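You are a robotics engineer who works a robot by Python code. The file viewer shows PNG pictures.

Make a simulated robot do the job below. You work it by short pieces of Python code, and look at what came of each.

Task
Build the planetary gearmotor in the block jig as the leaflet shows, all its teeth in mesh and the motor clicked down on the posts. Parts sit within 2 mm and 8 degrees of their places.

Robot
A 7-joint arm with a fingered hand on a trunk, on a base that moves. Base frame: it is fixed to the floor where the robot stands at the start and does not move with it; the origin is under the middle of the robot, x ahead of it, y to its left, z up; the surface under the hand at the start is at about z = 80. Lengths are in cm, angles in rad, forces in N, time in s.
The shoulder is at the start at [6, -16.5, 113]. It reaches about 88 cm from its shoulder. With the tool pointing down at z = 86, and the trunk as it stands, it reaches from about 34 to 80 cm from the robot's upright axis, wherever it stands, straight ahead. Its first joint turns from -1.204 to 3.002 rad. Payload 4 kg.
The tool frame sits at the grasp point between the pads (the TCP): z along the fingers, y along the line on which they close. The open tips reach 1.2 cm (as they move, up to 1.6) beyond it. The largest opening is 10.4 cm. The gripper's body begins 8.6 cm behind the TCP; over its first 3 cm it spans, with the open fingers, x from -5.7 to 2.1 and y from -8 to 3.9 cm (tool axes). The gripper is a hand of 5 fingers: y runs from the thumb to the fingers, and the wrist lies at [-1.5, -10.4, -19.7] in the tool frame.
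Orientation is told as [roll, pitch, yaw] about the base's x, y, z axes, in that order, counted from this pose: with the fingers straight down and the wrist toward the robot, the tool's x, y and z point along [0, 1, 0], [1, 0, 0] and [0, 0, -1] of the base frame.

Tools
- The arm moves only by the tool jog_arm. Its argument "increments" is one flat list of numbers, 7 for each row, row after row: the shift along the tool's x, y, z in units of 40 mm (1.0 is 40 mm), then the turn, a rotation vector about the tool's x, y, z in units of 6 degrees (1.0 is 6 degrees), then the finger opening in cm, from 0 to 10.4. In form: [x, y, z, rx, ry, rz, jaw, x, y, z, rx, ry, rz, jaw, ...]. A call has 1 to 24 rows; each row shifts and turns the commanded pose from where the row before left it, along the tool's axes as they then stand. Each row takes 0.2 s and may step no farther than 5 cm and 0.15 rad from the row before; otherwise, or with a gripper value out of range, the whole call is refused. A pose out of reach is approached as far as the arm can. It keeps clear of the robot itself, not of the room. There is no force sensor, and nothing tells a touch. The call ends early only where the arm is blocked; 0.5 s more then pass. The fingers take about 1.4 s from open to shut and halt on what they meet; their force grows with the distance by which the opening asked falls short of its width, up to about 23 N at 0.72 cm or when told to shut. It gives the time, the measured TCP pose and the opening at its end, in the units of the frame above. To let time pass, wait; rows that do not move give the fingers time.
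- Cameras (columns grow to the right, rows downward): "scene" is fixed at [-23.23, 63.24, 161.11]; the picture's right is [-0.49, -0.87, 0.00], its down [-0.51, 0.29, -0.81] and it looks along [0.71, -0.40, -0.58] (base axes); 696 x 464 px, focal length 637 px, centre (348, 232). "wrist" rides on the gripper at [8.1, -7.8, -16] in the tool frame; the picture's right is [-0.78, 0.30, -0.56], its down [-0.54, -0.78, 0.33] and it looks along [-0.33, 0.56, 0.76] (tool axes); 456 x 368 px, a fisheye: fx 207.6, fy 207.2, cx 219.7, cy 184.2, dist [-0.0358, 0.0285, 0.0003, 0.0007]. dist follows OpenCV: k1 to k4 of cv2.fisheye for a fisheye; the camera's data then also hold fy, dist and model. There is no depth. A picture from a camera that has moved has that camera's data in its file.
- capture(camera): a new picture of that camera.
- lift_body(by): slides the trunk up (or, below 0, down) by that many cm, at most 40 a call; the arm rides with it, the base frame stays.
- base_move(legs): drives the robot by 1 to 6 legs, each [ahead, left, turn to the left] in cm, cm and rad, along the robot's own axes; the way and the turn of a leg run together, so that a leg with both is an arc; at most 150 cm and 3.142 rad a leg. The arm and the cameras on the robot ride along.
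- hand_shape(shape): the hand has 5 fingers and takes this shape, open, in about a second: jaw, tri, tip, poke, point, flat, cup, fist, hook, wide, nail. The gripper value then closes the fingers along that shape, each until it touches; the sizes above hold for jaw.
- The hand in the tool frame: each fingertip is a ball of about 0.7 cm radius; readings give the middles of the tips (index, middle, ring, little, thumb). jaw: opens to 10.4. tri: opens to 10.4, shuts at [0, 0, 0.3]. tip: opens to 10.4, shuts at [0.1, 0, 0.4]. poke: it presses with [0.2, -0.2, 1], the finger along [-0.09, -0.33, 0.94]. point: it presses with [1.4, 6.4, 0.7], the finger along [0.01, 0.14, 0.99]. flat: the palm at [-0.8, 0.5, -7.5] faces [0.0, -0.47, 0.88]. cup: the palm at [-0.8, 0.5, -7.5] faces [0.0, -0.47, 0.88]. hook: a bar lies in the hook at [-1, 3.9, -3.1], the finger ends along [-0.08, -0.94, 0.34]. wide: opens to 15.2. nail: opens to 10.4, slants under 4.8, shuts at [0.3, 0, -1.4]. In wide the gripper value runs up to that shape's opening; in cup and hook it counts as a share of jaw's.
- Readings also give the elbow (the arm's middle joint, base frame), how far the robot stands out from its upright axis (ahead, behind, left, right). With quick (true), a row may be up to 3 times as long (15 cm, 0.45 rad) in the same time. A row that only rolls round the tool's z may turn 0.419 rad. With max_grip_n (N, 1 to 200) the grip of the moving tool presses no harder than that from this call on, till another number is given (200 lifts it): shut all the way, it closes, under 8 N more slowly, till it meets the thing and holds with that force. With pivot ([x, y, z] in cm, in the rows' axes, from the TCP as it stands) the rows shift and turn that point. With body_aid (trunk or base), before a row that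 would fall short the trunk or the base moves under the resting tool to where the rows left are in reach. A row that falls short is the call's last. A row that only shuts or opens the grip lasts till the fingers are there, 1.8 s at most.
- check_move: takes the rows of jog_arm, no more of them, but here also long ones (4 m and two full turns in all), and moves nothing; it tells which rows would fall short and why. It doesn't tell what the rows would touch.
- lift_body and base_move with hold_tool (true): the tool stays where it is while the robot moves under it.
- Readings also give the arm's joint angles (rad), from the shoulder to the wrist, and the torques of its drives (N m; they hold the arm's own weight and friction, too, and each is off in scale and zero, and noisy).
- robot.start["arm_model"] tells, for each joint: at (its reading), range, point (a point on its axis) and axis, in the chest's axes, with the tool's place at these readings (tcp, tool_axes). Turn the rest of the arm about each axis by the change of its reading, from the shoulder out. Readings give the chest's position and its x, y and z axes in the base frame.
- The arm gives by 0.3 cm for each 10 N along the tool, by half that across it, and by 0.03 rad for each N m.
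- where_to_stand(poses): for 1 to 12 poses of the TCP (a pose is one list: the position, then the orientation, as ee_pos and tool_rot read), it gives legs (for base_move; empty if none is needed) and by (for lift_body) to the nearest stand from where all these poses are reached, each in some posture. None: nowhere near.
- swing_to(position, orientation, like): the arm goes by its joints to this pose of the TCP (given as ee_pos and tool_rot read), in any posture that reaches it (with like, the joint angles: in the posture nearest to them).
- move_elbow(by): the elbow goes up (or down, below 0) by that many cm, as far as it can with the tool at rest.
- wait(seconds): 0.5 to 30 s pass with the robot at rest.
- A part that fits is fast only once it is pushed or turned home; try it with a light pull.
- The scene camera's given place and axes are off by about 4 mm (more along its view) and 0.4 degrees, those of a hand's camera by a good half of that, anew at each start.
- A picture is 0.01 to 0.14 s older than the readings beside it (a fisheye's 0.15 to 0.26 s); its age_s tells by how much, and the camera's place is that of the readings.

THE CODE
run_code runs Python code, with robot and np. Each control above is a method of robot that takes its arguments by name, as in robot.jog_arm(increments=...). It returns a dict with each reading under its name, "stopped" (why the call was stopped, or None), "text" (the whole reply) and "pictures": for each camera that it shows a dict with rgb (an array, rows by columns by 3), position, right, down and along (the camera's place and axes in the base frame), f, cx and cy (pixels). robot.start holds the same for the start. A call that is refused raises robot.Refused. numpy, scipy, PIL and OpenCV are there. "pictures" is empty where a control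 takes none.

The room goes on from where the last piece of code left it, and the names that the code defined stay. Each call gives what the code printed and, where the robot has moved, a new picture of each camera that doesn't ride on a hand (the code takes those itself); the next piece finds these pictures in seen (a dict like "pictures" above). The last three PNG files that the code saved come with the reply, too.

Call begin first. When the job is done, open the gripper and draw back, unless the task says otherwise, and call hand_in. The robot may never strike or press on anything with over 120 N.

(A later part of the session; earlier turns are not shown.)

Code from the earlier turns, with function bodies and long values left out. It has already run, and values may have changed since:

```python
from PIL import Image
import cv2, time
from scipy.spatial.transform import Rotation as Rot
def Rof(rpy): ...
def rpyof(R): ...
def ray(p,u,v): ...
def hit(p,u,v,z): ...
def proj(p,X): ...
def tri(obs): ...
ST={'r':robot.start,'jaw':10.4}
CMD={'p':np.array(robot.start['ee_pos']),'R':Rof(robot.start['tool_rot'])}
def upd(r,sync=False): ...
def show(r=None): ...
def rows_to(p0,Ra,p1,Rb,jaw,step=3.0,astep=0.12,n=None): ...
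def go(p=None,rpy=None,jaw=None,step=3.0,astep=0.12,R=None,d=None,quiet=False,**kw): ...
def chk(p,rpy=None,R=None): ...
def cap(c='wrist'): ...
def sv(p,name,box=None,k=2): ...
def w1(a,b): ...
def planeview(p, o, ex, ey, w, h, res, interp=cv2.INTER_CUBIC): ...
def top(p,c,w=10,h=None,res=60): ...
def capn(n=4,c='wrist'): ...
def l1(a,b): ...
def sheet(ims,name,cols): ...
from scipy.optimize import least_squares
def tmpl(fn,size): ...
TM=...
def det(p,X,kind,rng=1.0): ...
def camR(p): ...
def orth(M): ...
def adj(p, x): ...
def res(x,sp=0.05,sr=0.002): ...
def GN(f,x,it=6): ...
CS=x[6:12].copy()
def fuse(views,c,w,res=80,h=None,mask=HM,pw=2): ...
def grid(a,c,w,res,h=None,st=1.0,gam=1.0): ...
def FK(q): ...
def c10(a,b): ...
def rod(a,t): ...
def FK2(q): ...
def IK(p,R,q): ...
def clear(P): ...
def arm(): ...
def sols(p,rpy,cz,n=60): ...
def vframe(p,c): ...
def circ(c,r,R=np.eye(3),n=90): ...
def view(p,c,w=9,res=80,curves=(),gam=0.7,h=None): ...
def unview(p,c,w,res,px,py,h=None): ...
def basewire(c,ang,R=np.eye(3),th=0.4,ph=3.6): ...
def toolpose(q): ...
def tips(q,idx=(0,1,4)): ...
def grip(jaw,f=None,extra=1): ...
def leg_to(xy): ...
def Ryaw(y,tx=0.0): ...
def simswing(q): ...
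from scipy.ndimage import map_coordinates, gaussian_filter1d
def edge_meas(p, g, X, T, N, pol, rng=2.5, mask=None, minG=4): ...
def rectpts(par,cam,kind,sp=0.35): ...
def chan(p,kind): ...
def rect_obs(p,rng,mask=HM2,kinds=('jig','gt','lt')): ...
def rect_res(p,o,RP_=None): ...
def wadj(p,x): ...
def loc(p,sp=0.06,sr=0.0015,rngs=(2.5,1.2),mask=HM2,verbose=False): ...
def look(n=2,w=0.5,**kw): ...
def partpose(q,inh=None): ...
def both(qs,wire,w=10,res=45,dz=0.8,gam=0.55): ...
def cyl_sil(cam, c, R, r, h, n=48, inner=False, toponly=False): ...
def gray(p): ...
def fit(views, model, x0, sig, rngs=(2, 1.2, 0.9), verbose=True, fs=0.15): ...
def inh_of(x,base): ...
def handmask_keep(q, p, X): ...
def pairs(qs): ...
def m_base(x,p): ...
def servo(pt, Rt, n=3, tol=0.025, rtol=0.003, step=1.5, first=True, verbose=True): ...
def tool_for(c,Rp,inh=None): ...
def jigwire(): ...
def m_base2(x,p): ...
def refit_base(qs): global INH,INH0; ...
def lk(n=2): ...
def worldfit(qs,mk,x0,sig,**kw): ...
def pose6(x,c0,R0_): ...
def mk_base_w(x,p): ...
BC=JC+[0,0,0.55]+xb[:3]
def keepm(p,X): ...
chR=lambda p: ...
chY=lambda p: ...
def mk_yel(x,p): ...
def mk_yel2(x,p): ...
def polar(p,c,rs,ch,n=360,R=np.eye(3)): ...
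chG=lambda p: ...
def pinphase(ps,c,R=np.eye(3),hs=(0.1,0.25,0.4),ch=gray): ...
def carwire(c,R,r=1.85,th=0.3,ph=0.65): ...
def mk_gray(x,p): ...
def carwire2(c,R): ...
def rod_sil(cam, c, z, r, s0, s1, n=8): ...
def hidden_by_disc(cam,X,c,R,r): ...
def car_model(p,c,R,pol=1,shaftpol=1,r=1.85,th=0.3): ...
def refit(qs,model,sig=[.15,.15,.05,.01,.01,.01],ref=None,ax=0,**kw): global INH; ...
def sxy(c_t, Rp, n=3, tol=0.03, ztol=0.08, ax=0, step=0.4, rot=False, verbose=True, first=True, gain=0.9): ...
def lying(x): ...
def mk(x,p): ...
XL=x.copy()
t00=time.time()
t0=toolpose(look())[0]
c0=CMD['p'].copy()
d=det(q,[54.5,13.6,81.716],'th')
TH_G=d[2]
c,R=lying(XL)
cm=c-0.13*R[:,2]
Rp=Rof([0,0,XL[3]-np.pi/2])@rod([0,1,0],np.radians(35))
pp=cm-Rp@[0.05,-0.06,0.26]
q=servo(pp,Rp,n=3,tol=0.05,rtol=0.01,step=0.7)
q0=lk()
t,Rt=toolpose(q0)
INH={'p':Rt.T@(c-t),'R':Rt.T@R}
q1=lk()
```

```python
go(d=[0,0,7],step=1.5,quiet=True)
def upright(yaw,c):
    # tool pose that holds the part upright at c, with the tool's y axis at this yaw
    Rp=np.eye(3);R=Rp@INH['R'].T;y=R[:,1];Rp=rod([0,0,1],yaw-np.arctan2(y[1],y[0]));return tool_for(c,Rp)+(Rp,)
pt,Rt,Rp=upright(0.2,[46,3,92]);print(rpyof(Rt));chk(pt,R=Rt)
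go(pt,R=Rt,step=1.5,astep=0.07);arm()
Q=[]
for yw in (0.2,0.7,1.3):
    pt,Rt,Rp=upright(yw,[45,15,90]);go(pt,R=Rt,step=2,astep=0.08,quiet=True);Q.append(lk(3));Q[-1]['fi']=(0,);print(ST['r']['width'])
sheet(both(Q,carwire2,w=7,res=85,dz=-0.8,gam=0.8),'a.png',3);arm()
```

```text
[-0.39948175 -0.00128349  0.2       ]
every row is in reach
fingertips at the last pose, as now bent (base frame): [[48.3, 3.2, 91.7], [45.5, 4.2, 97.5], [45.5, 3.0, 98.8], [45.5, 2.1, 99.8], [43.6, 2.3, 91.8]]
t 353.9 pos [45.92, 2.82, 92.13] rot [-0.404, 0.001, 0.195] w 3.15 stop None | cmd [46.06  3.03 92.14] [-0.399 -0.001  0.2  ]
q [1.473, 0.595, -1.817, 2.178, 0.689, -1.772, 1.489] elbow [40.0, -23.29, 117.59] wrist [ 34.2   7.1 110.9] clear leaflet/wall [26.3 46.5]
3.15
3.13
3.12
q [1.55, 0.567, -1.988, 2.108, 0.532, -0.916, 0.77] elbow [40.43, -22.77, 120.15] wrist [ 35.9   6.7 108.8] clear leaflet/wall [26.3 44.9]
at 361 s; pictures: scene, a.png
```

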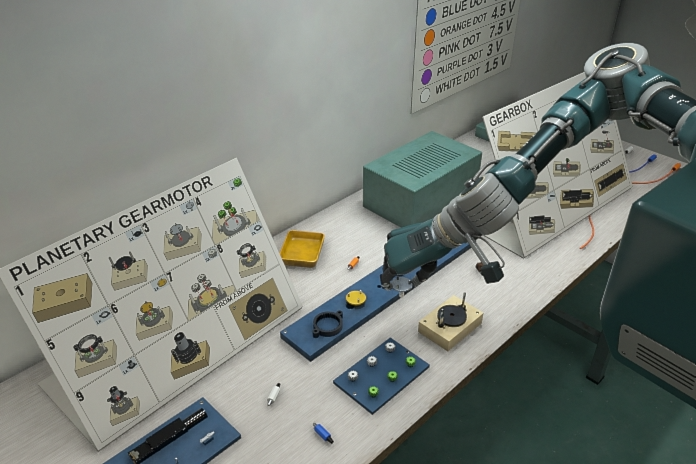

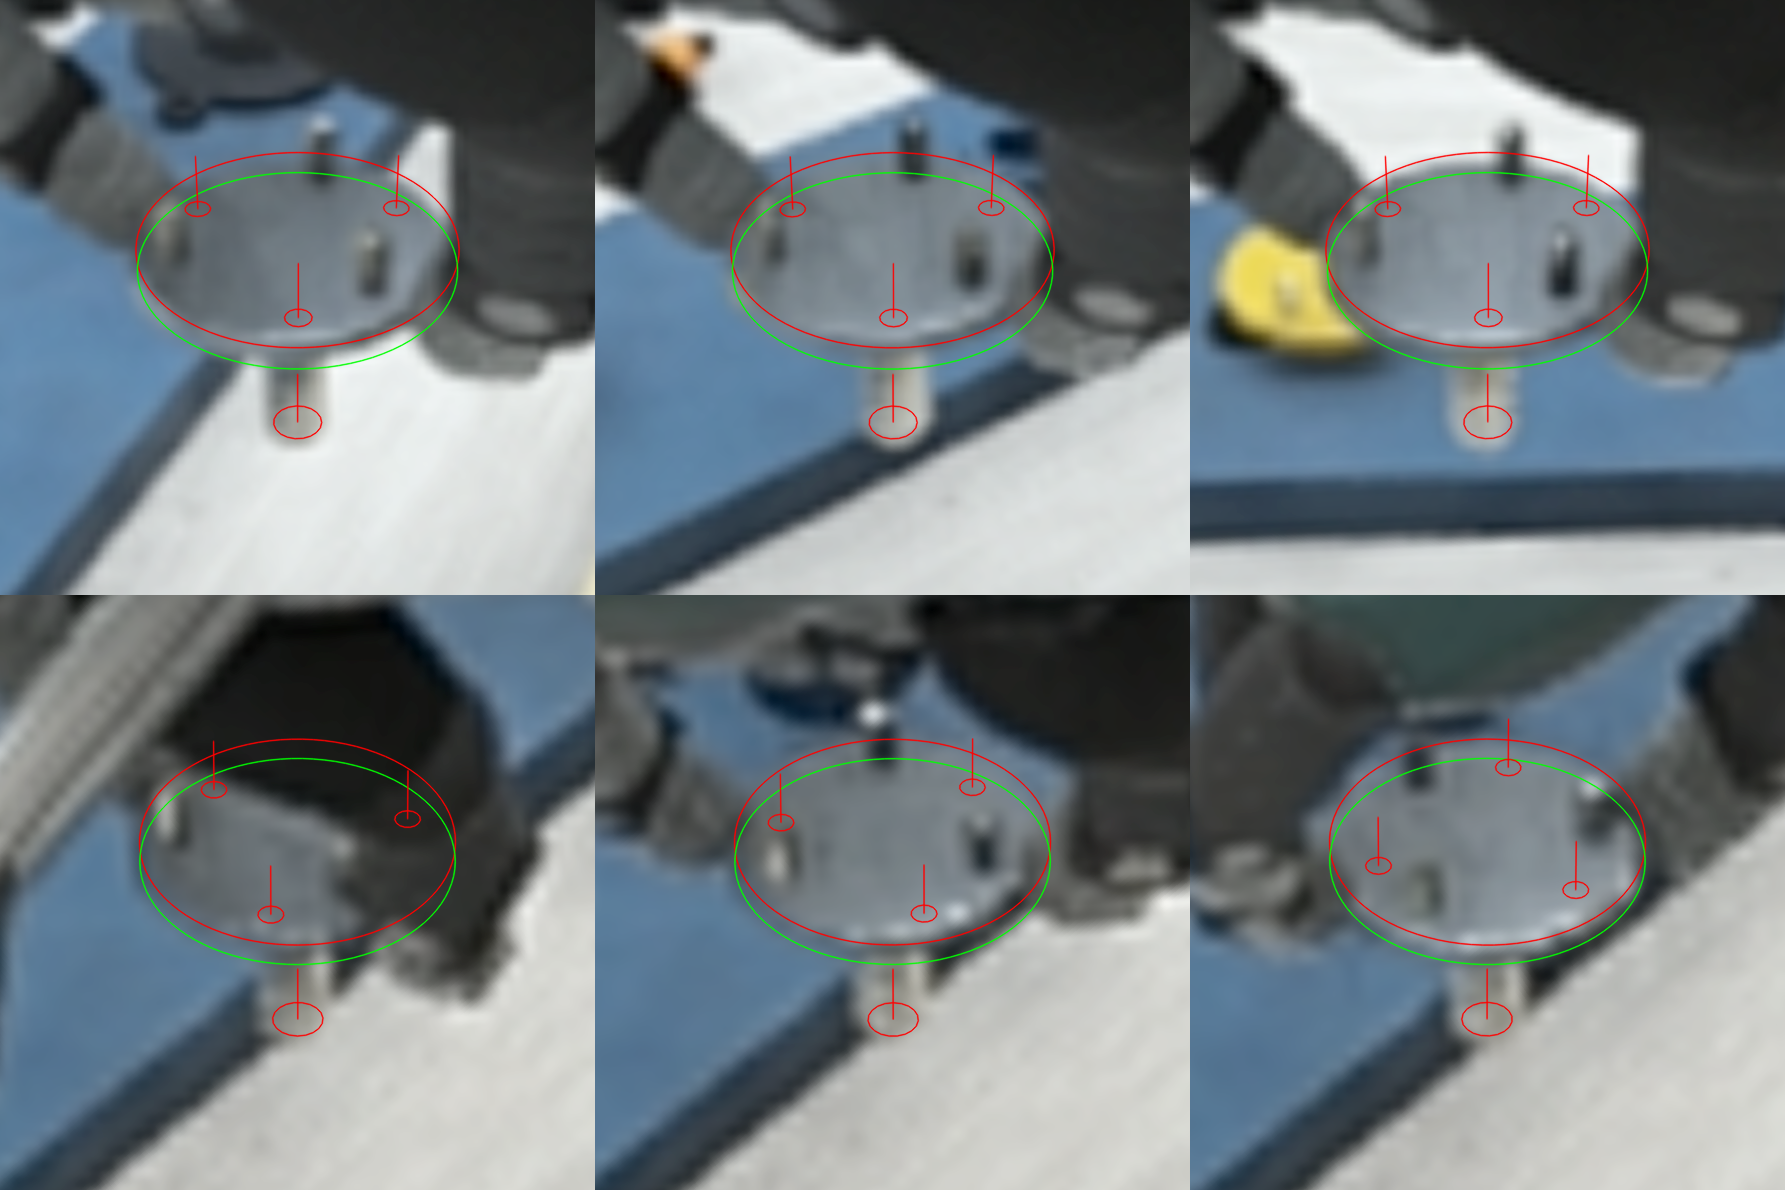

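```python
INH['R']=INH['R']@rod([0,0,1],np.radians(40))
def car_model2(p,c,R,rs=0.35,L=2.83,r=1.83,th=0.27,disc=True):
    o=[];kp=lambda X:handmask_keep(p['W'],p,X)
    if disc:
        X,T,N=cyl_sil(p['position'],c,R,r,th,48);o.append((X,T,N,None,chR,8,kp(X)))
    X,T,N=rod_sil(p['position'],c,R[:,2],rs,1.5,L-0.15,10);o.append((X,T,N,None,chR,8,kp(X)&~hidden_by_disc(p['position'],X,c-th*R[:,2],R,r+0.25)))
    X,T,N=cyl_sil(p['position'],c-L*R[:,2],R,rs,0,16,toponly=True);v=p['position']-c;v/=np.linalg.norm(v)
    o.append((X,T,N,None,chR,8,kp(X)&(N@v>0.3)))
    return o
INH0=dict(INH)
for i,q in enumerate(Q): q['i']=i
def mk(x,p):
    i=p['W']['i'];xx=np.r_[x[0],x[8+i],x[1:5]];c,R=partpose(p['W'],inh_of(xx,INH0));return car_model2(p,c,R,x[5],x[6],x[7])
vs=pairs(Q);vs=[v for v in vs if v is not Q[0]['S']]
x=fit(vs,mk,[0,0,0,0,0,0.35,2.83,1.83,0,0,0],[.15,.15,.05,.05,.005,.05,.05,.03,.1,.1,.1],rngs=(1.5,1,0.8))
INH=inh_of(np.r_[x[0],x[10],x[1:5]],INH0)
pt,Rt,Rp=upright(1.08,BC+[0,0,2.83+0.6]);print(np.degrees(np.arctan2(Rp[1,0],Rp[0,0])),rpyof(Rt))
go([44,14,92],R=Rt,quiet=True);go([pt[0],pt[1],92],quiet=True)
go(pt,step=1.2);q=lk(3);q['fi']=(0,)
c,R=partpose(q);print(c-2.83*R[:,2]-BC)
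bore=[(circ(BC,0.36),(0,255,255))]
sheet(both([q],lambda c,R:carwire2(c,R)+bore,w=7,res=100,dz=-1.6,gam=0.6)+both([q],None,w=7,res=100,dz=-1.6,gam=0.6),'a.png',2)
```

```text
fit n 166 med 0.206 x [-0.104, -0.011, -0.007, 0.068, 0.0, 0.415, 2.83, 1.857, -0.015, -0.026, 0.027] sd [0.015, 0.03, 0.005, 0.01, 0.005, 0.005, 0.023, 0.015, 0.016, 0.013, 0.012]
102.16098790076953 [-0.46744648  0.0047585   1.08      ]
t 364.3 pos [40.24, 7.3, 86.72] rot [-0.473, 0.013, 1.076] w 3.11 stop None | cmd [40.06  7.5  86.86] [-0.467  0.005  1.08 ]
[ 0.34162034 -0.15657075  0.45827492]
at 365 s; pictures: scene, a.png
```

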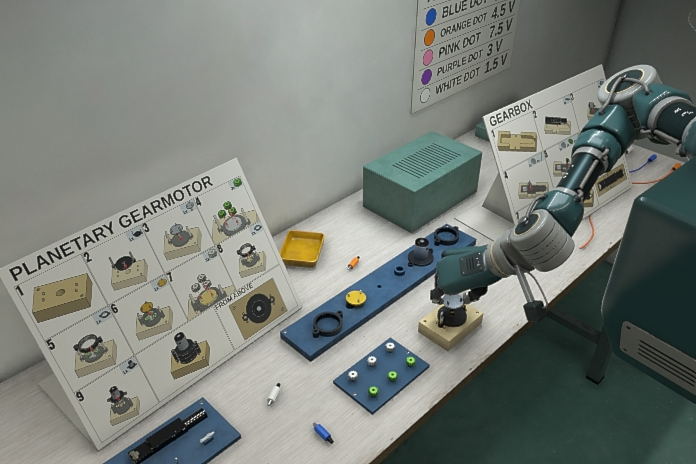

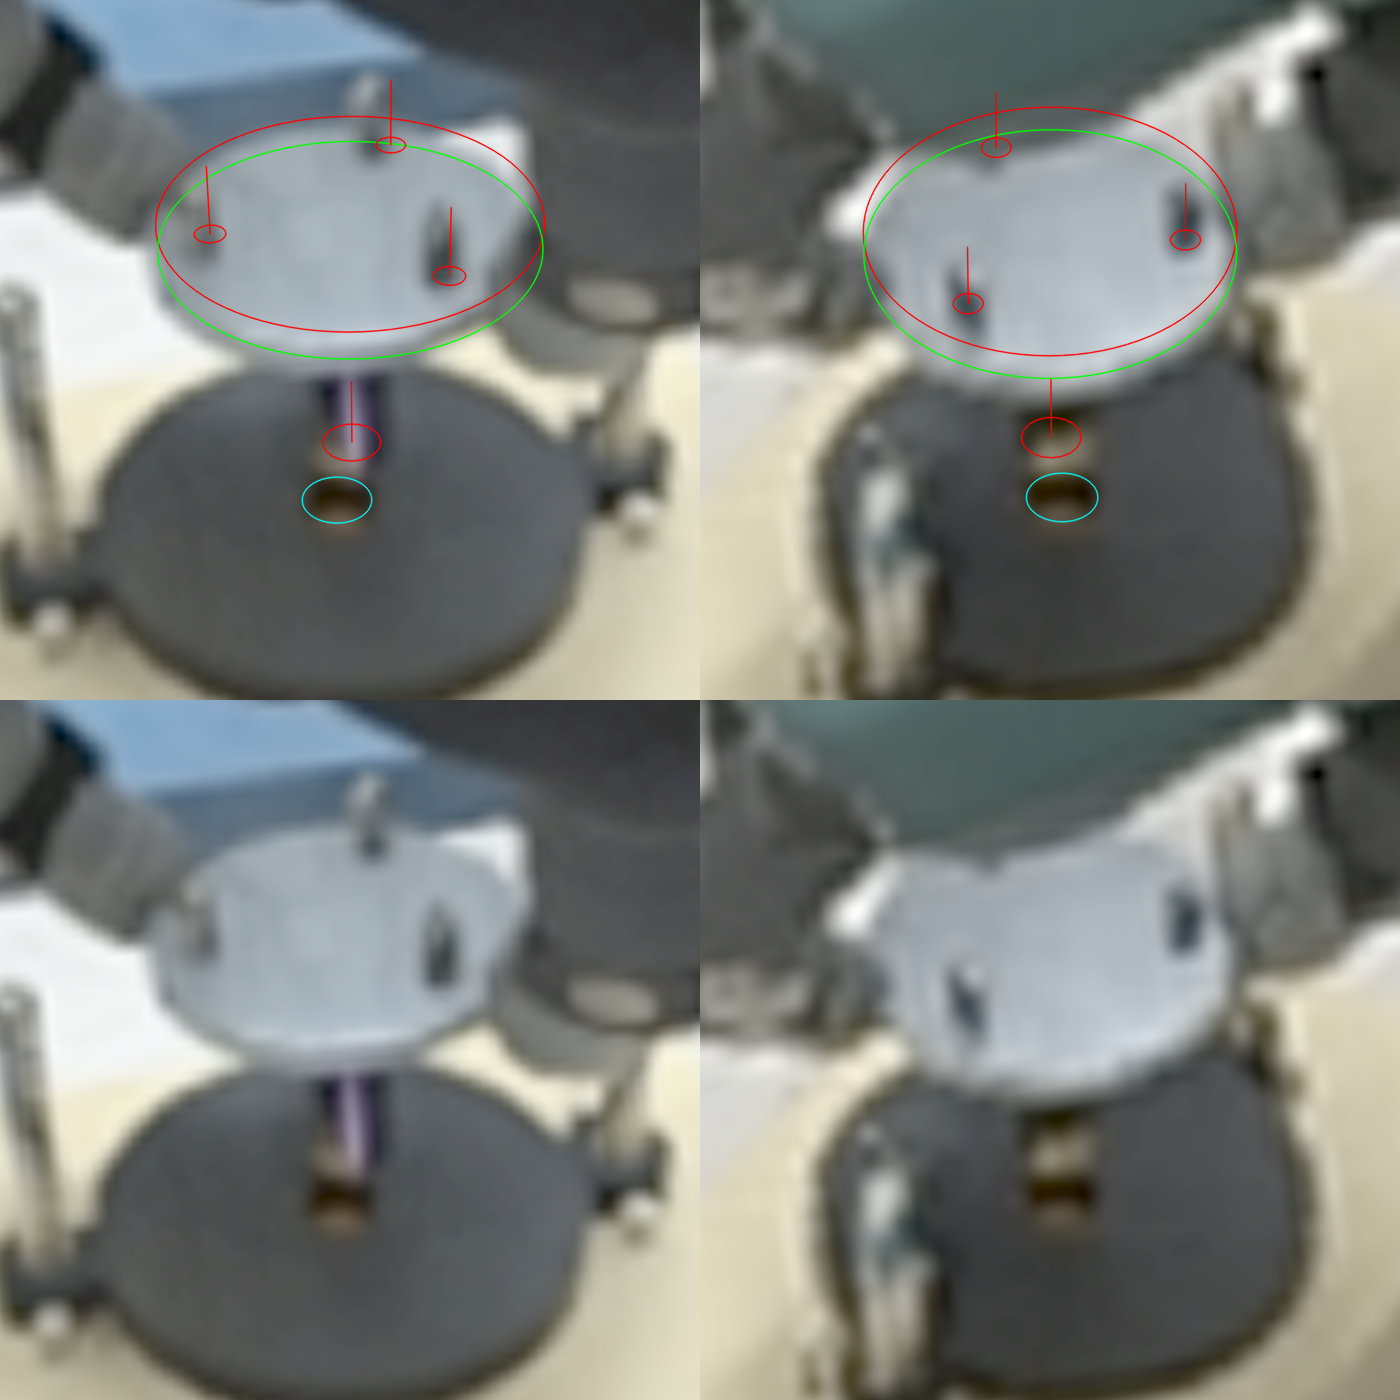

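```python
go(d=[0,0,0.3],quiet=True);q=lk(4);q['fi']=(0,)
print(toolpose(q)[0],CMD['p'],q['dx'].round(3))
def cm3(p,c,R): return car_model2(p,c,R,0.39,2.83,1.85)
c,R=refit([q],cm3,sig=[.2,.2,.2,.04,.06,.005],ax=2.83,rngs=(2.5,1.5,1,0.8));print(INH['p'])
sheet(both([q],lambda c,R:carwire2(c,R)+bore,w=7,res=100,dz=-1.6,gam=0.6)+both([q],None,w=7,res=100,dz=-1.6,gam=0.6),'a.png',2)
sv(q,'b.png',k=2)
```

```text
[40.43738399  7.34179634 87.00208076] [40.05774419  7.50098208 87.16098404] [-0.058 -0.018 -0.001  0.     0.002  0.001]
fit n 72 med 0.164 x [0.111, 0.079, 0.072, 0.053, -0.03, -0.0] sd [0.012, 0.014, 0.025, 0.006, 0.004, 0.005]
part [ 0.357 -0.06   3.457] tip [ 0.366 -0.241  0.632] tilt [-0.003  0.064] ang 100.7
[0.04257866 0.04364238 0.1964747 ]
at 366 s; pictures: scene, a.png, b.png
```

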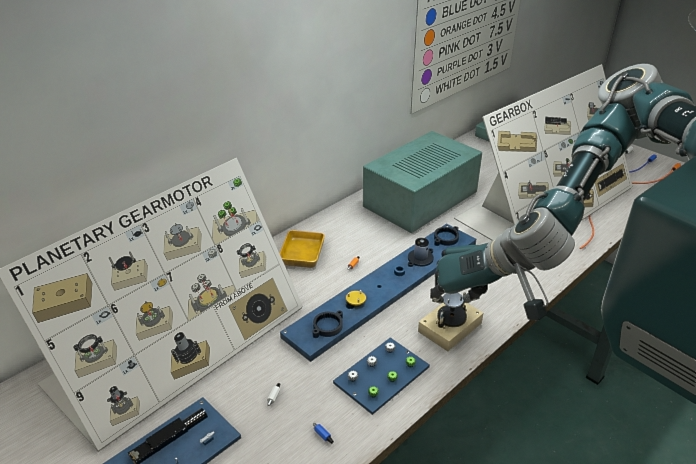

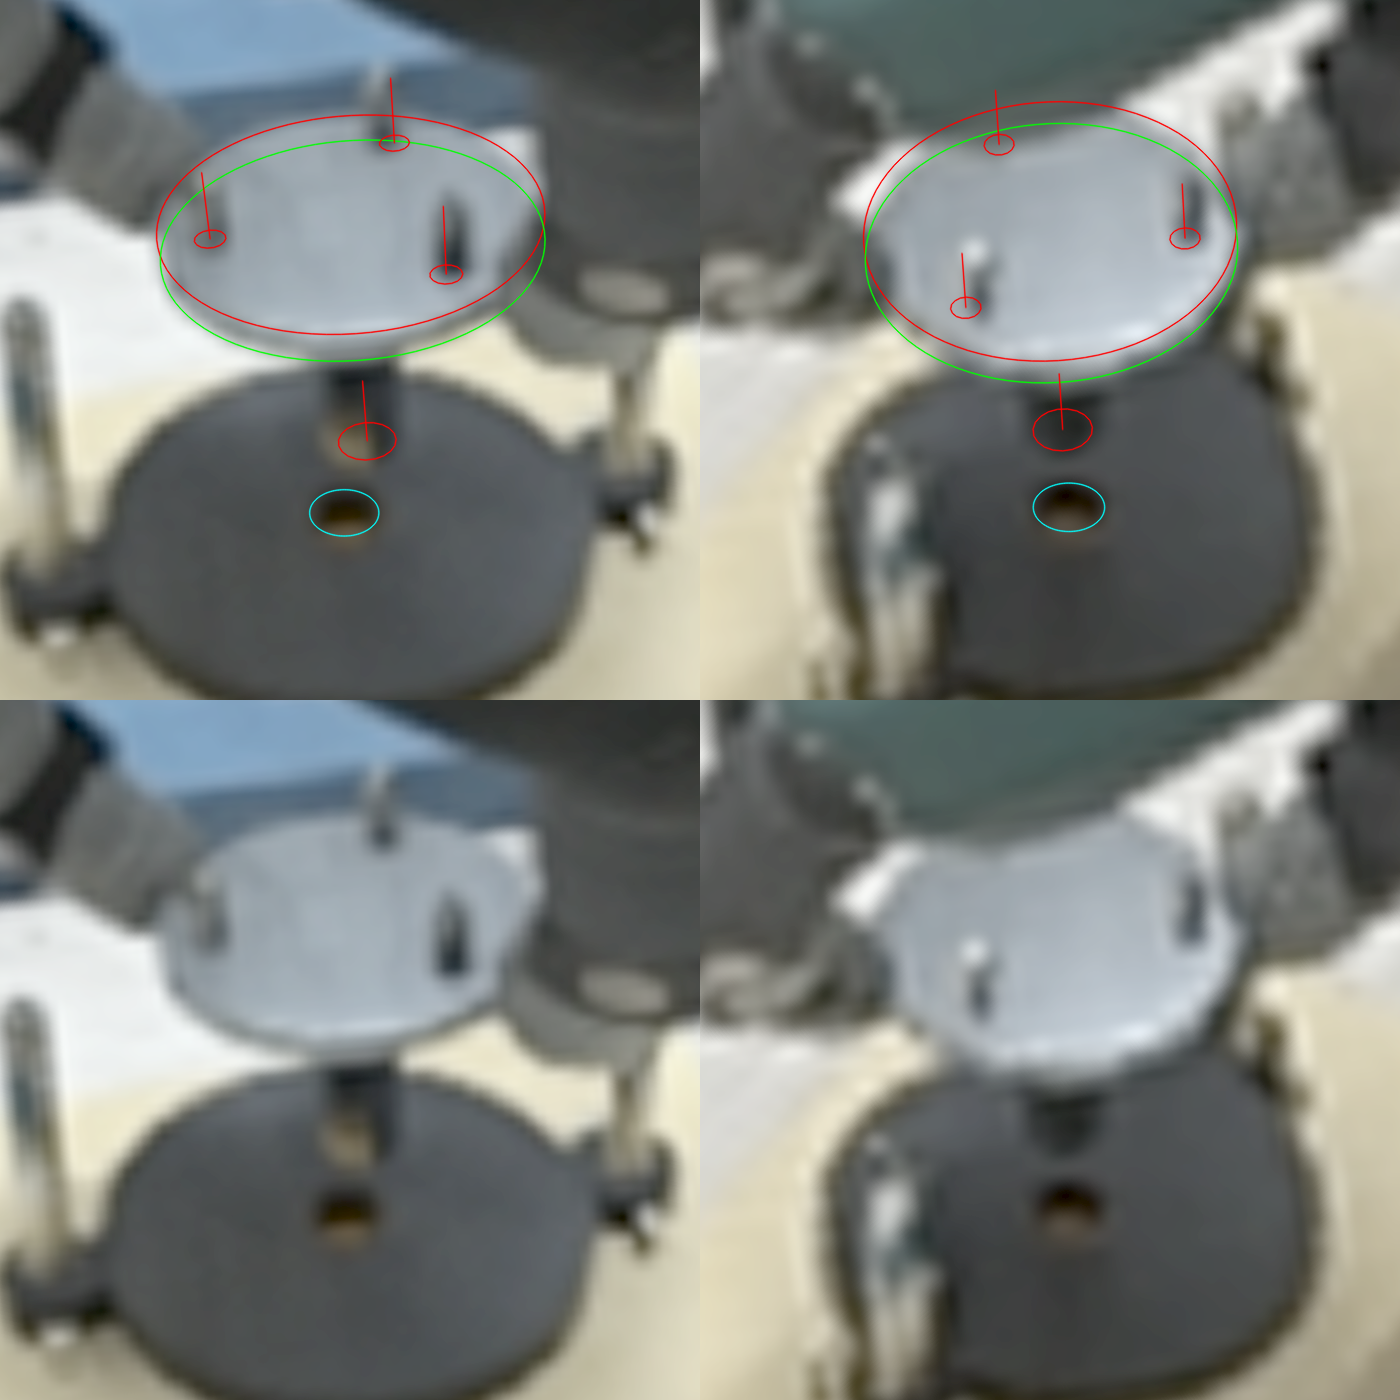

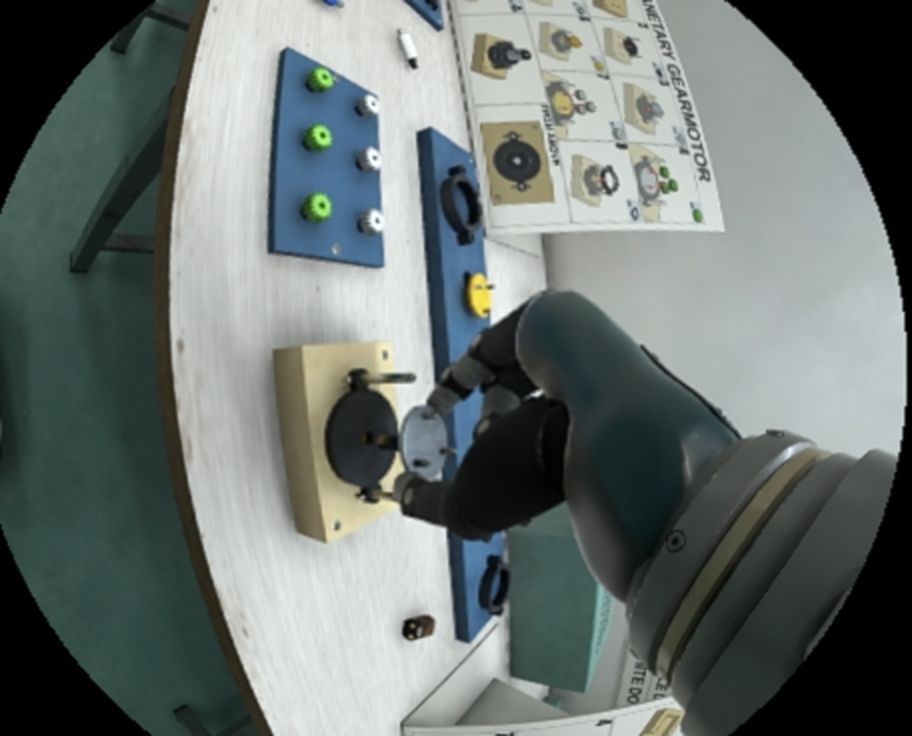

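```python
def lim(R): 
    z=R[:,2];ax=np.cross(z,[0,0,1]);return Rot.from_rotvec(ax).as_matrix()
def move_part(q,tip_to,ax,level=0.0,step=0.3):
    t,Rt=toolpose(q);c,R=partpose(q);tip=c-ax*R[:,2];dR=Rot.from_rotvec(level*np.cross(R[:,2],[0,0,1])).as_matrix()
    tnew=np.array(tip_to)+dR@(t-tip);go(d=tnew-t,R=dR@CMD['R'],step=step,quiet=True)
def tipview(q,ref,w=3.6,res=170,dz=0.4,gam=0.5,r=0.36,extra=()):
    o=[]
    for p in (q,q['S']):
        a,ex,ey=vframe(p,ref)
        cv_=[(np.array([ref+s_*r*ex+[0,0,-0.5],ref+s_*r*ex+[0,0,-0.25]]),(0,255,255)) for s_ in (-1,0,1)]+[(np.array([ref+s_*r*ex+[0,0,1.2],ref+s_*r*ex+[0,0,1.45]]),(0,255,255)) for s_ in (-1,0,1)]+list(extra)
        o.append(view(p,ref+[0,0,dz],w,res,cv_,gam=gam))
    return o
move_part(q,BC+[0.04,-0.04,0.3],2.83,level=0.8)
q=lk(4);q['fi']=(0,)
c,R=refit([q],cm3,sig=[.1,.15,.08,.03,.03,.005],ax=2.83,rngs=(1.5,1,0.8))
print([vframe(p,BC)[1].round(2) for p in (q,q['S'])])
sheet(tipview(q,BC)+both([q],carwire2,w=6,res=102,dz=-1.2,gam=0.6),'a.png',2)
```

```text
fit n 69 med 0.133 x [-0.025, 0.029, 0.009, 0.016, 0.015, -0.0] sd [0.01, 0.013, 0.021, 0.007, 0.005, 0.005]
part [ 0.06  -0.032  3.126] tip [-0.    -0.073  0.297] tilt [0.021 0.014] ang 100.3
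[array([ 0.04, -1.  ,  0.  ]), array([-0.66, -0.75,  0.  ])]
at 367 s; pictures: scene, a.png
```

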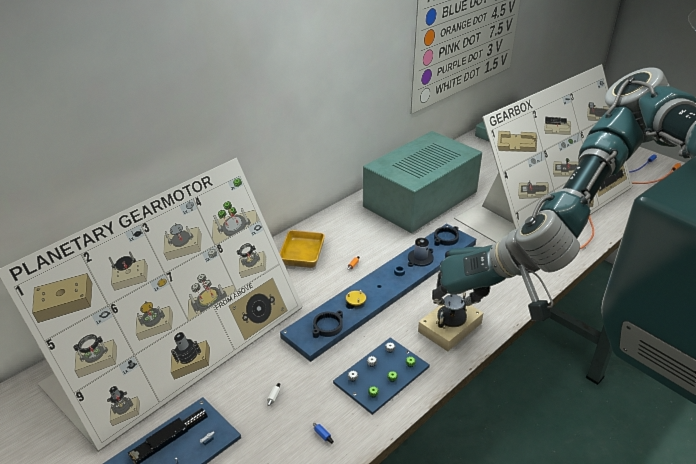

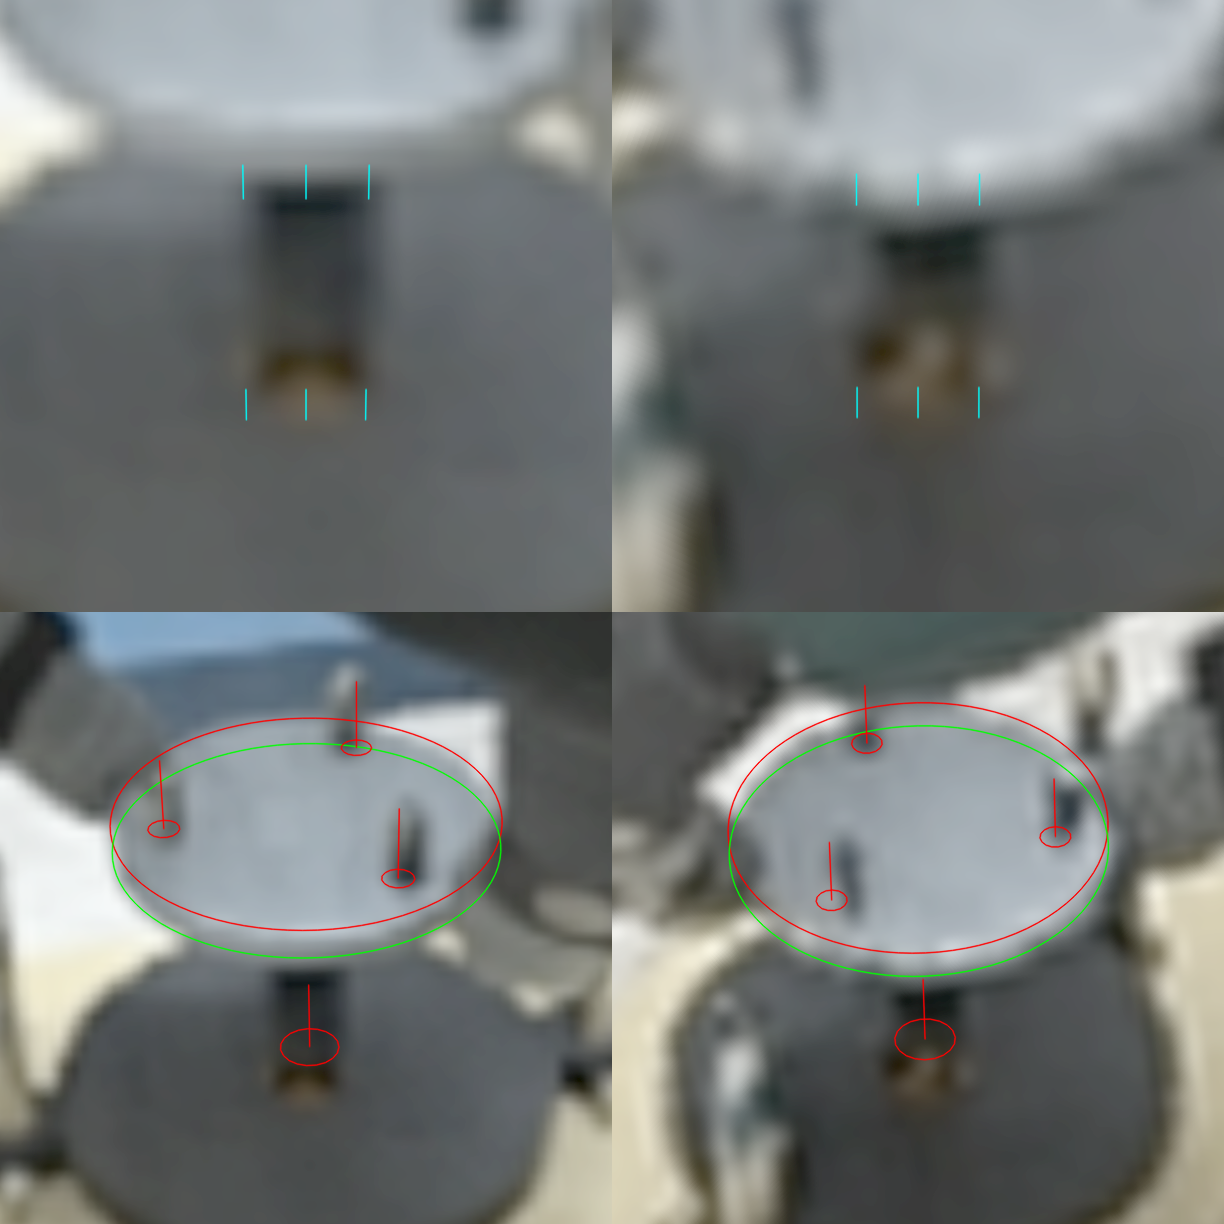

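```python
def track_init(q,pts3d,rad=0):
    uv=proj(q,pts3d);m=np.zeros((368,456),np.uint8);cv2.fillConvexPoly(m,cv2.convexHull(uv.round().astype(np.int32)),1)
    c,R=partpose(q);a,ex,ey=vframe(q,c);J=np.array([proj(q,c+0.1*ex)-proj(q,c),proj(q,c+0.1*ey)-proj(q,c)]).T/0.1
    return {'g':gray(q),'m':m>0,'J':J}
def track(T,q):
    g=gray(q);ys,xs=np.nonzero(T['m']);hp=lambda a:cv2.GaussianBlur(a,(0,0),0.6)-cv2.GaussianBlur(a,(0,0),2.5)
    a=hp(T['g'])[ys,xs];gh=hp(g)
    def f(d):
        b=map_coordinates(gh,[ys+d[1],xs+d[0]],order=3);k=(a@b)/(b@b+1e-9);return a-k*b
    best=min(((np.sum(f(np.array([i,j],float))**2),i,j) for i in range(-2,3) for j in range(-2,3)))
    so=least_squares(f,np.array(best[1:],float),loss='soft_l1',f_scale=3,diff_step=None,x_scale=1)
    return np.linalg.solve(T['J'],so.x),np.std(so.fun)/np.std(a)
c,R=partpose(q);TK=track_init(q,np.vstack([circ(c+0.3*R[:,2],1.6,R),circ(c-0.3*R[:,2],1.7,R)[::3]]))
def descend(total,step,ax,ref,TK,lim_up=0.04,tgt=(0,0),corr=0.0,nmax=30):
    L=[]
    for i in range(nmax):
        q=look(1,0.5);q['ft']=ST['r']['fingertips'];c,R=partpose(q);tip=c-ax*R[:,2]-ref;d,res_=track(TK,q);L.append(q)
        print('tip',tip.round(3),'slip(right,down)',d.round(3),round(res_,2),'cmdz',round(CMD['p'][2]-toolpose(q)[0][2],2),'w',ST['r']['width'],'tq',ST['r']['joint torques'][:4])
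        if d[1]<-lim_up or res_>0.9: print('STOP');break
        if tip[2]<total: break
        e=(np.array(tgt)-tip[:2])*corr
        go(d=[e[0],e[1],-step],quiet=True)
    return L
go(d=[0.03,0.04,-0.08],quiet=True)
L=descend(-0.25,0.08,2.83,BC,TK,tgt=(0.03,-0.04),corr=0.5,nmax=10)
q=lk(3);sheet(tipview(q,BC)+both([q],carwire2,w=6,res=102,dz=-1.2,gam=0.6),'a.png',2)
```

```text
tip [-0.     0.022  0.255] slip(right,down) [ 0.022 -0.041] 0.34 cmdz 0.13 w 3.11 tq [10.28, 1.17, 4.43, 3.14]
STOP
at 369 s; pictures: scene, a.png
```

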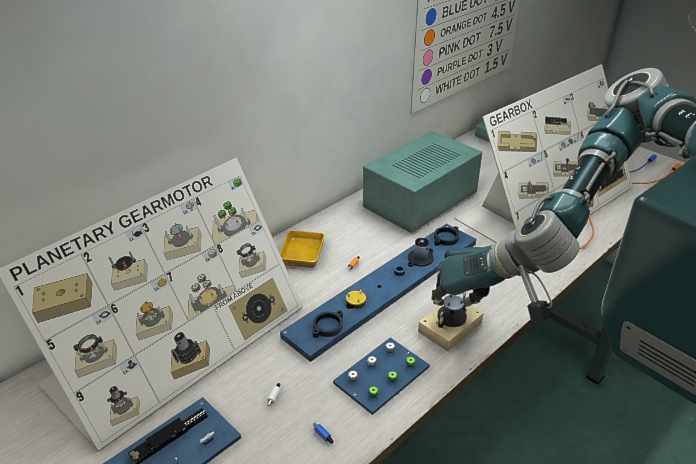

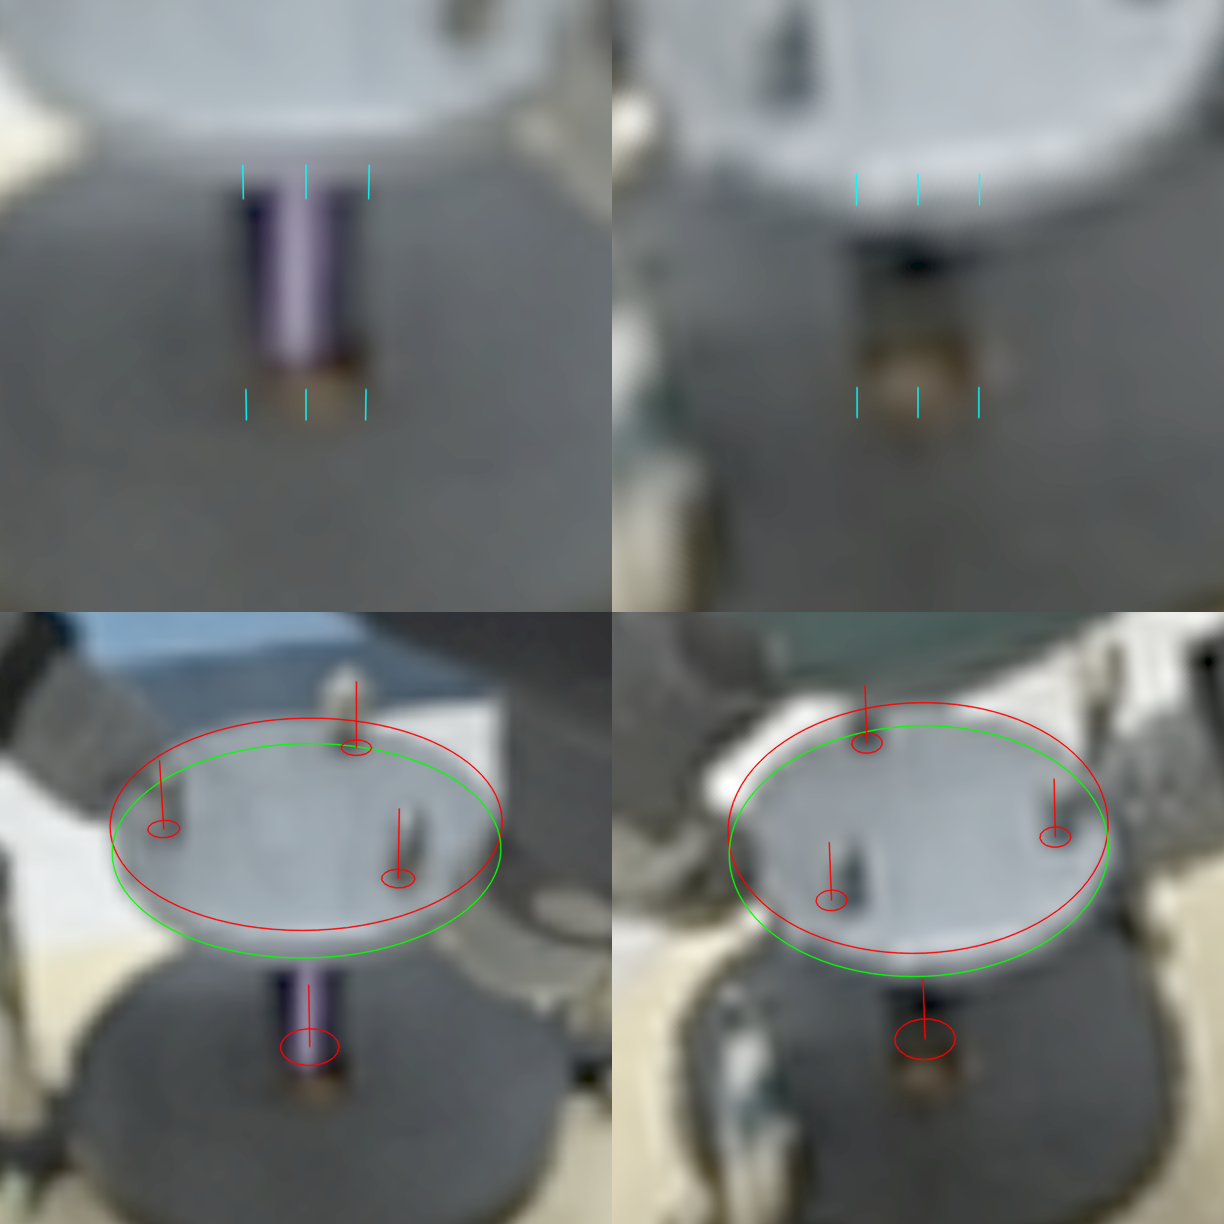

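```python
def track_band(q,pts3d,wd=5):
    T=track_init(q,pts3d);uv=proj(q,pts3d);m=np.zeros((368,456),np.uint8)
    for u in uv: cv2.circle(m,(int(round(u[0])),int(round(u[1]))),wd//2,1,-1)
    T['m']=m>0;return T
c,R=partpose(q);P=circ(c-0.15*R[:,2],1.85,R,120);a,ex,ey=vframe(q,c);h=-a*[1,1,0];h/=np.linalg.norm(h)
P=P[((P-c)@h>0.2)&((P-c)@ex<1.1)]
TK=track_band(q,P,7)
go(d=[0.05,-0.05,-0.08],quiet=True)
L=descend(-0.3,0.08,2.83,BC,TK,lim_up=0.045,tgt=(0.05,-0.05),corr=0.5,nmax=10)
q=lk(3);sheet(tipview(q,BC)+both([q],carwire2,w=6,res=102,dz=-1.2,gam=0.6),'a.png',2)
```

```text
tip [ 0.118 -0.038  0.197] slip(right,down) [-0.     0.004] 0.23 cmdz 0.11 w 3.12 tq [10.57, 1.33, 4.51, 3.28]
tip [ 0.08  -0.023  0.155] slip(right,down) [-0.006  0.002] 0.23 cmdz 0.07 w 3.12 tq [10.11, 1.7, 4.08, 2.91]
tip [ 0.003 -0.021  0.054] slip(right,down) [-0.001 -0.   ] 0.44 cmdz 0.09 w 3.12 tq [10.63, 1.67, 4.4, 2.98]
tip [ 0.031 -0.052 -0.089] slip(right,down) [0.    0.002] 0.6 cmdz 0.15 w 3.12 tq [10.34, 1.21, 4.55, 3.14]
tip [ 0.058 -0.068 -0.151] slip(right,down) [0.002 0.004] 0.63 cmdz 0.13 w 3.12 tq [10.13, 1.92, 4.44, 3.03]
tip [ 0.01  -0.052 -0.222] slip(right,down) [ 0.027 -0.036] 0.63 cmdz 0.12 w 3.08 tq [10.33, 0.96, 4.35, 3.46]
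tip [ 0.02  -0.085 -0.253] slip(right,down) [ 0.024 -0.035] 0.68 cmdz 0.08 w 3.07 tq [10.45, 1.7, 4.23, 3.25]
tip [-0.022 -0.071 -0.415] slip(right,down) [0.018 0.046] 0.77 cmdz 0.16 w 3.07 tq [10.78, 0.91, 4.27, 3.51]
at 377 s; pictures: scene, a.png
```

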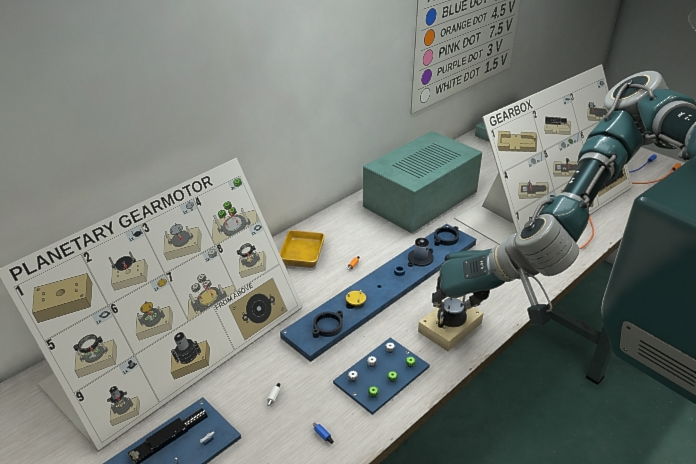

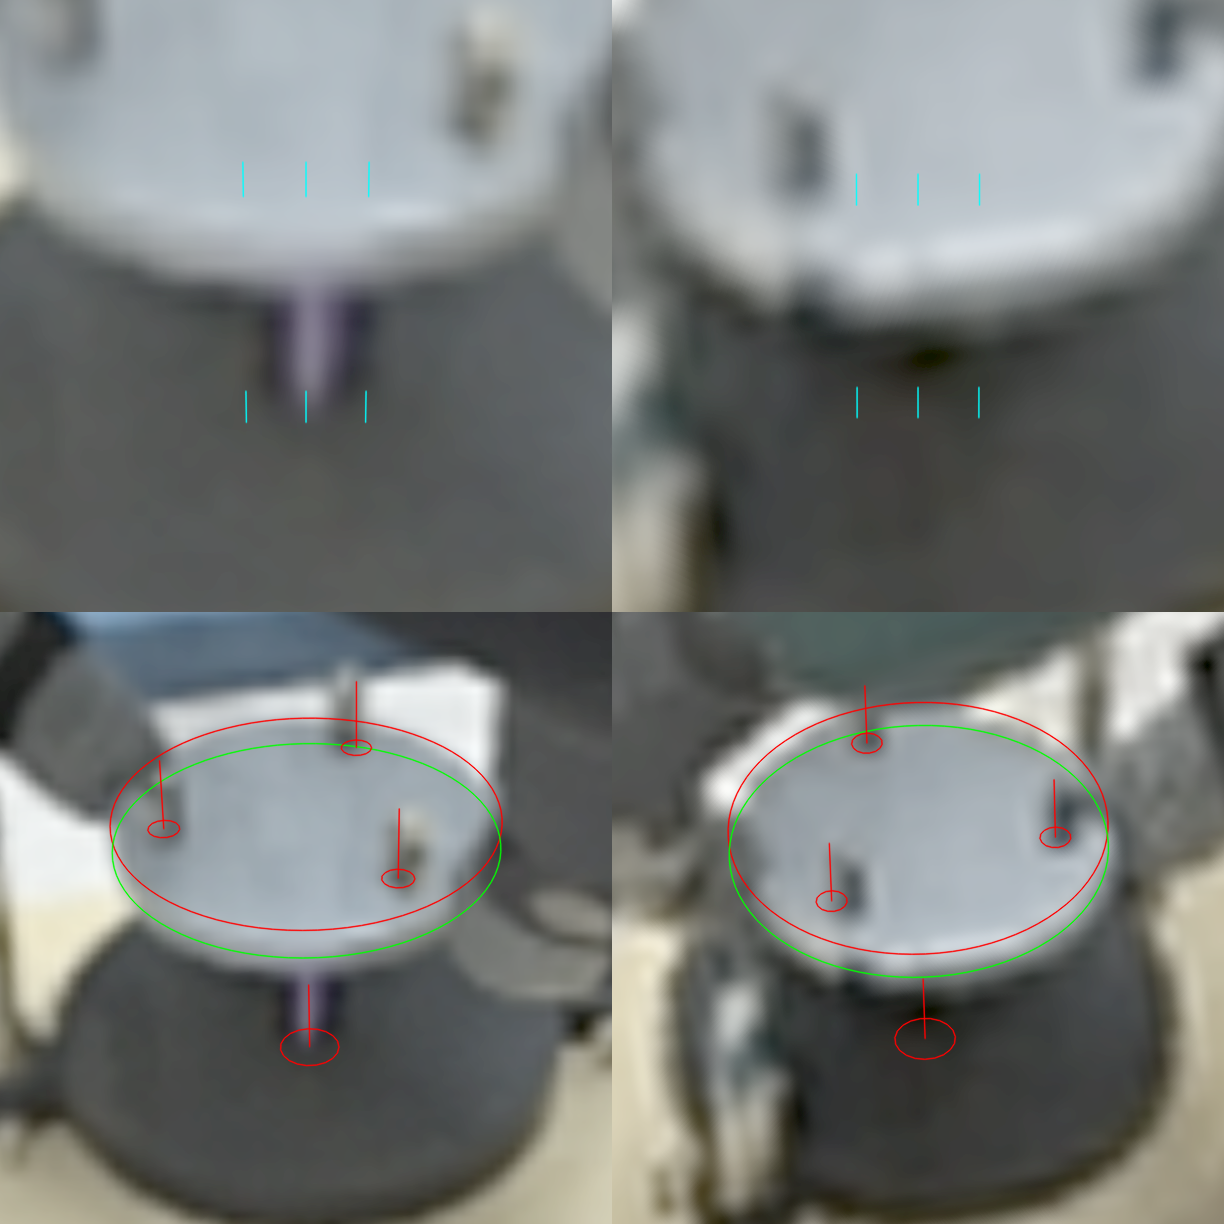

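```python
TK=track_band(q,P+(partpose(q)[0]-c),7)
L=descend(-1.05,0.14,2.83,BC,TK,lim_up=0.07,tgt=(0.02,-0.05),corr=0.4,nmax=8)
q=lk(2);c,R=partpose(q)
if (c-2.83*R[:,2]-BC)[2]<-0.9:
    grip(4.0);grip(4.6);q=lk(2)
sheet([view(p,BC+[0,0,1.5],10,75,gam=0.6) for p in (q,q['S'])],'a.png',2)
```

```text
tip [-0.027 -0.052 -0.419] slip(right,down) [ 0.022 -0.045] 0.34 cmdz 0.16 w 3.1 tq [10.67, 1.25, 4.13, 3.35]
tip [ 0.088 -0.023 -0.548] slip(right,down) [-0.005 -0.006] 0.13 cmdz 0.15 w 3.11 tq [10.34, 0.95, 4.27, 2.88]
tip [ 0.093 -0.043 -0.685] slip(right,down) [-0.006 -0.014] 0.37 cmdz 0.15 w 3.11 tq [10.46, 0.81, 4.37, 3.2]
tip [ 0.015 -0.024 -0.835] slip(right,down) [ 0.029 -0.055] 0.6 cmdz 0.16 w 3.12 tq [10.92, 1.85, 4.68, 3.25]
tip [ 0.042 -0.048 -0.994] slip(right,down) [ 0.039 -0.067] 0.71 cmdz 0.18 w 3.12 tq [10.52, 1.24, 4.15, 3.28]
tip [ 0.067 -0.084 -1.131] slip(right,down) [ 0.056 -0.01 ] 0.76 cmdz 0.17 w 3.11 tq [10.73, 1.42, 4.43, 3.41]
w 3.91 [[0.05, 2.65, 0.36], [-0.92, -0.41, -4.74], [-2.56, -0.44, -5.69], [-3.65, -0.7, -6.18], [0.01, -2.78, 0.25]] None
w 4.46 [[-0.02, 2.99, 0.43], [-0.92, -0.41, -4.74], [-2.53, -0.73, -5.53], [-3.65, -0.7, -6.18], [0.02, -3.09, 0.32]] None
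at 386 s; pictures: scene, a.png
```

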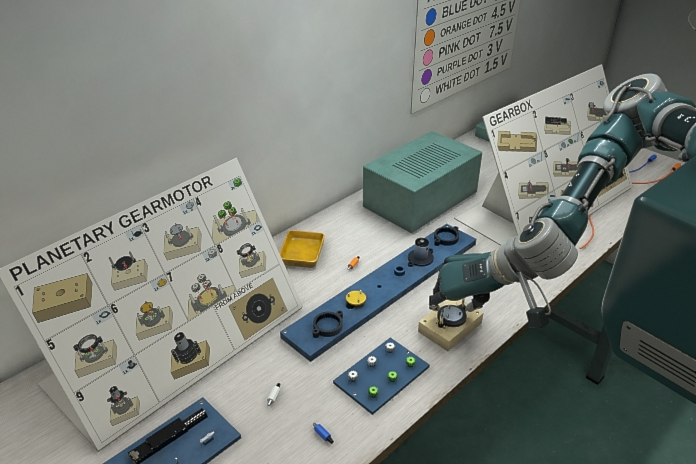

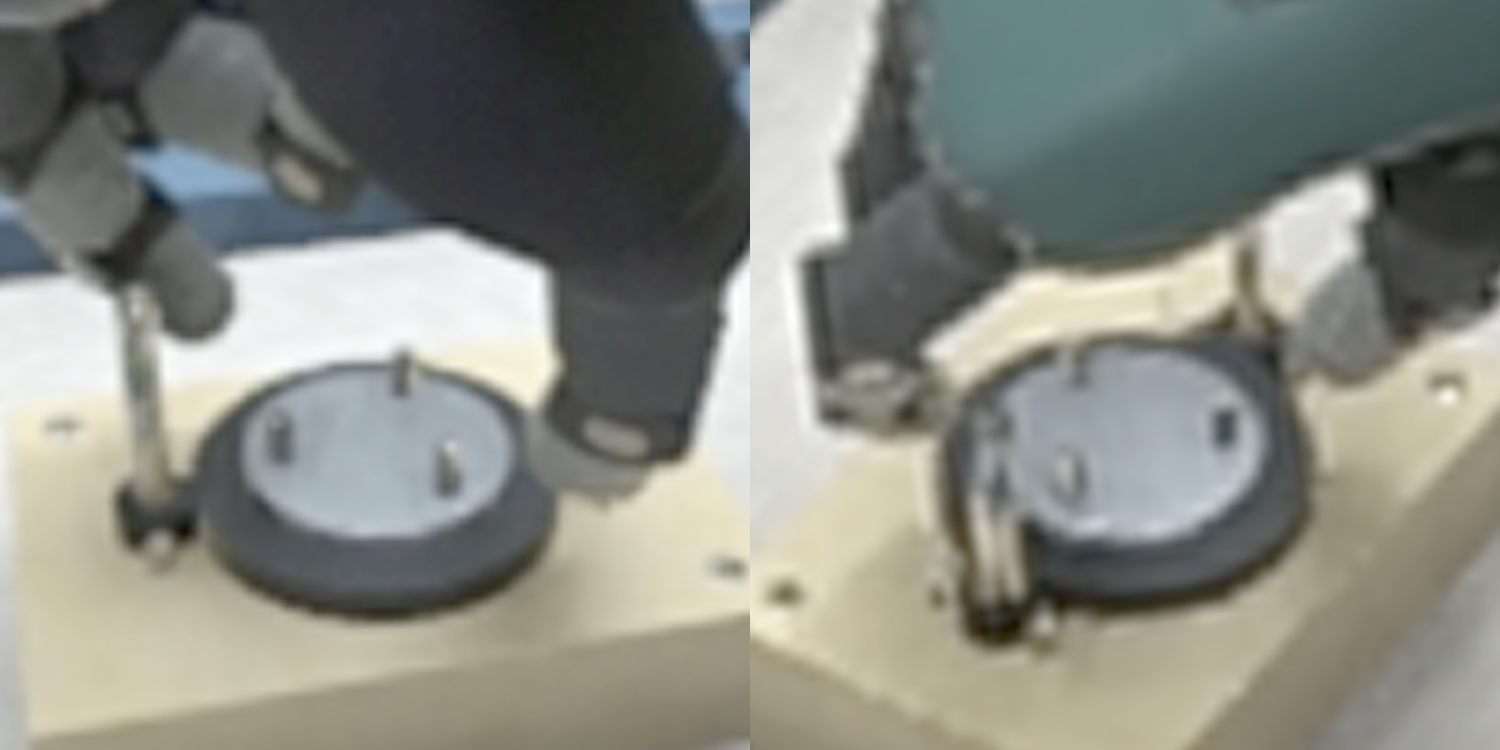

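```python
go(d=[0,0,1.5],step=0.5,quiet=True);go(d=[0,0,5],step=1.5,quiet=True)
def survey(poses_,jaw=None):
    o=[]
    for pp,yw in poses_:
        go(pp,R=Ryaw(yw),jaw=jaw,quiet=True);q=lk(3);q['fi']=(0,);o.append(q)
    return o
def overjig(z=90.5): 
    return survey([([43,3,z],0.0),([45.5,7,z],0.6),([46,10,z],1.2),([41,0.5,z],-0.4)],jaw=0.5)
Q=overjig()
def mk(x,p):
    X,T,N=cyl_sil(p['position'],BC+x[:3],np.eye(3),1.837,0,40,toponly=True);return [(X,T,N,-1,chR,6,keepm(p,X))]
x=fit(Q,mk,[0,0,0.35],[.3,.3,.3]);C1=BC+x[:3];print(C1,pinphase(Q,C1))
ims=[grid(fuse(Q,C1+[0,0,h],6,100),C1,6,100) for h in (0.1,0.7)]
R1=np.array([49.80,27.275,82.92]);R2=np.array([60.9,-6.75,82.92])
RV1=survey([([53,22,89],0.3),([55,28,89.5],1.1),([50,20,89],-0.2)])
RV2=survey([([60,-5,91],0.6),([62,-8,89.5],0.3)]);arm()
ims+=[grid(fuse(RV1,R1,9,600/9),R1,9,600/9,gam=0.6),grid(fuse(RV2,R2,9,600/9),R2,9,600/9,gam=0.6)]
sheet([a[:599,:599] for a in ims],'a.png',2)
```

```text
fit n 160 med 0.096 x [0.052, -0.03, 0.189] sd [0.006, 0.004, 0.023]
[40.19706461  7.38389569 83.5391556 ] 106
q [1.37, 1.021, -1.696, 1.723, 0.906, -0.82, 0.892] elbow [32.45, -36.11, 118.34] wrist [ 52.4 -12.6 109.1] clear leaflet/wall [ 7.4 34. ]
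at 412 s; pictures: scene, a.png
```

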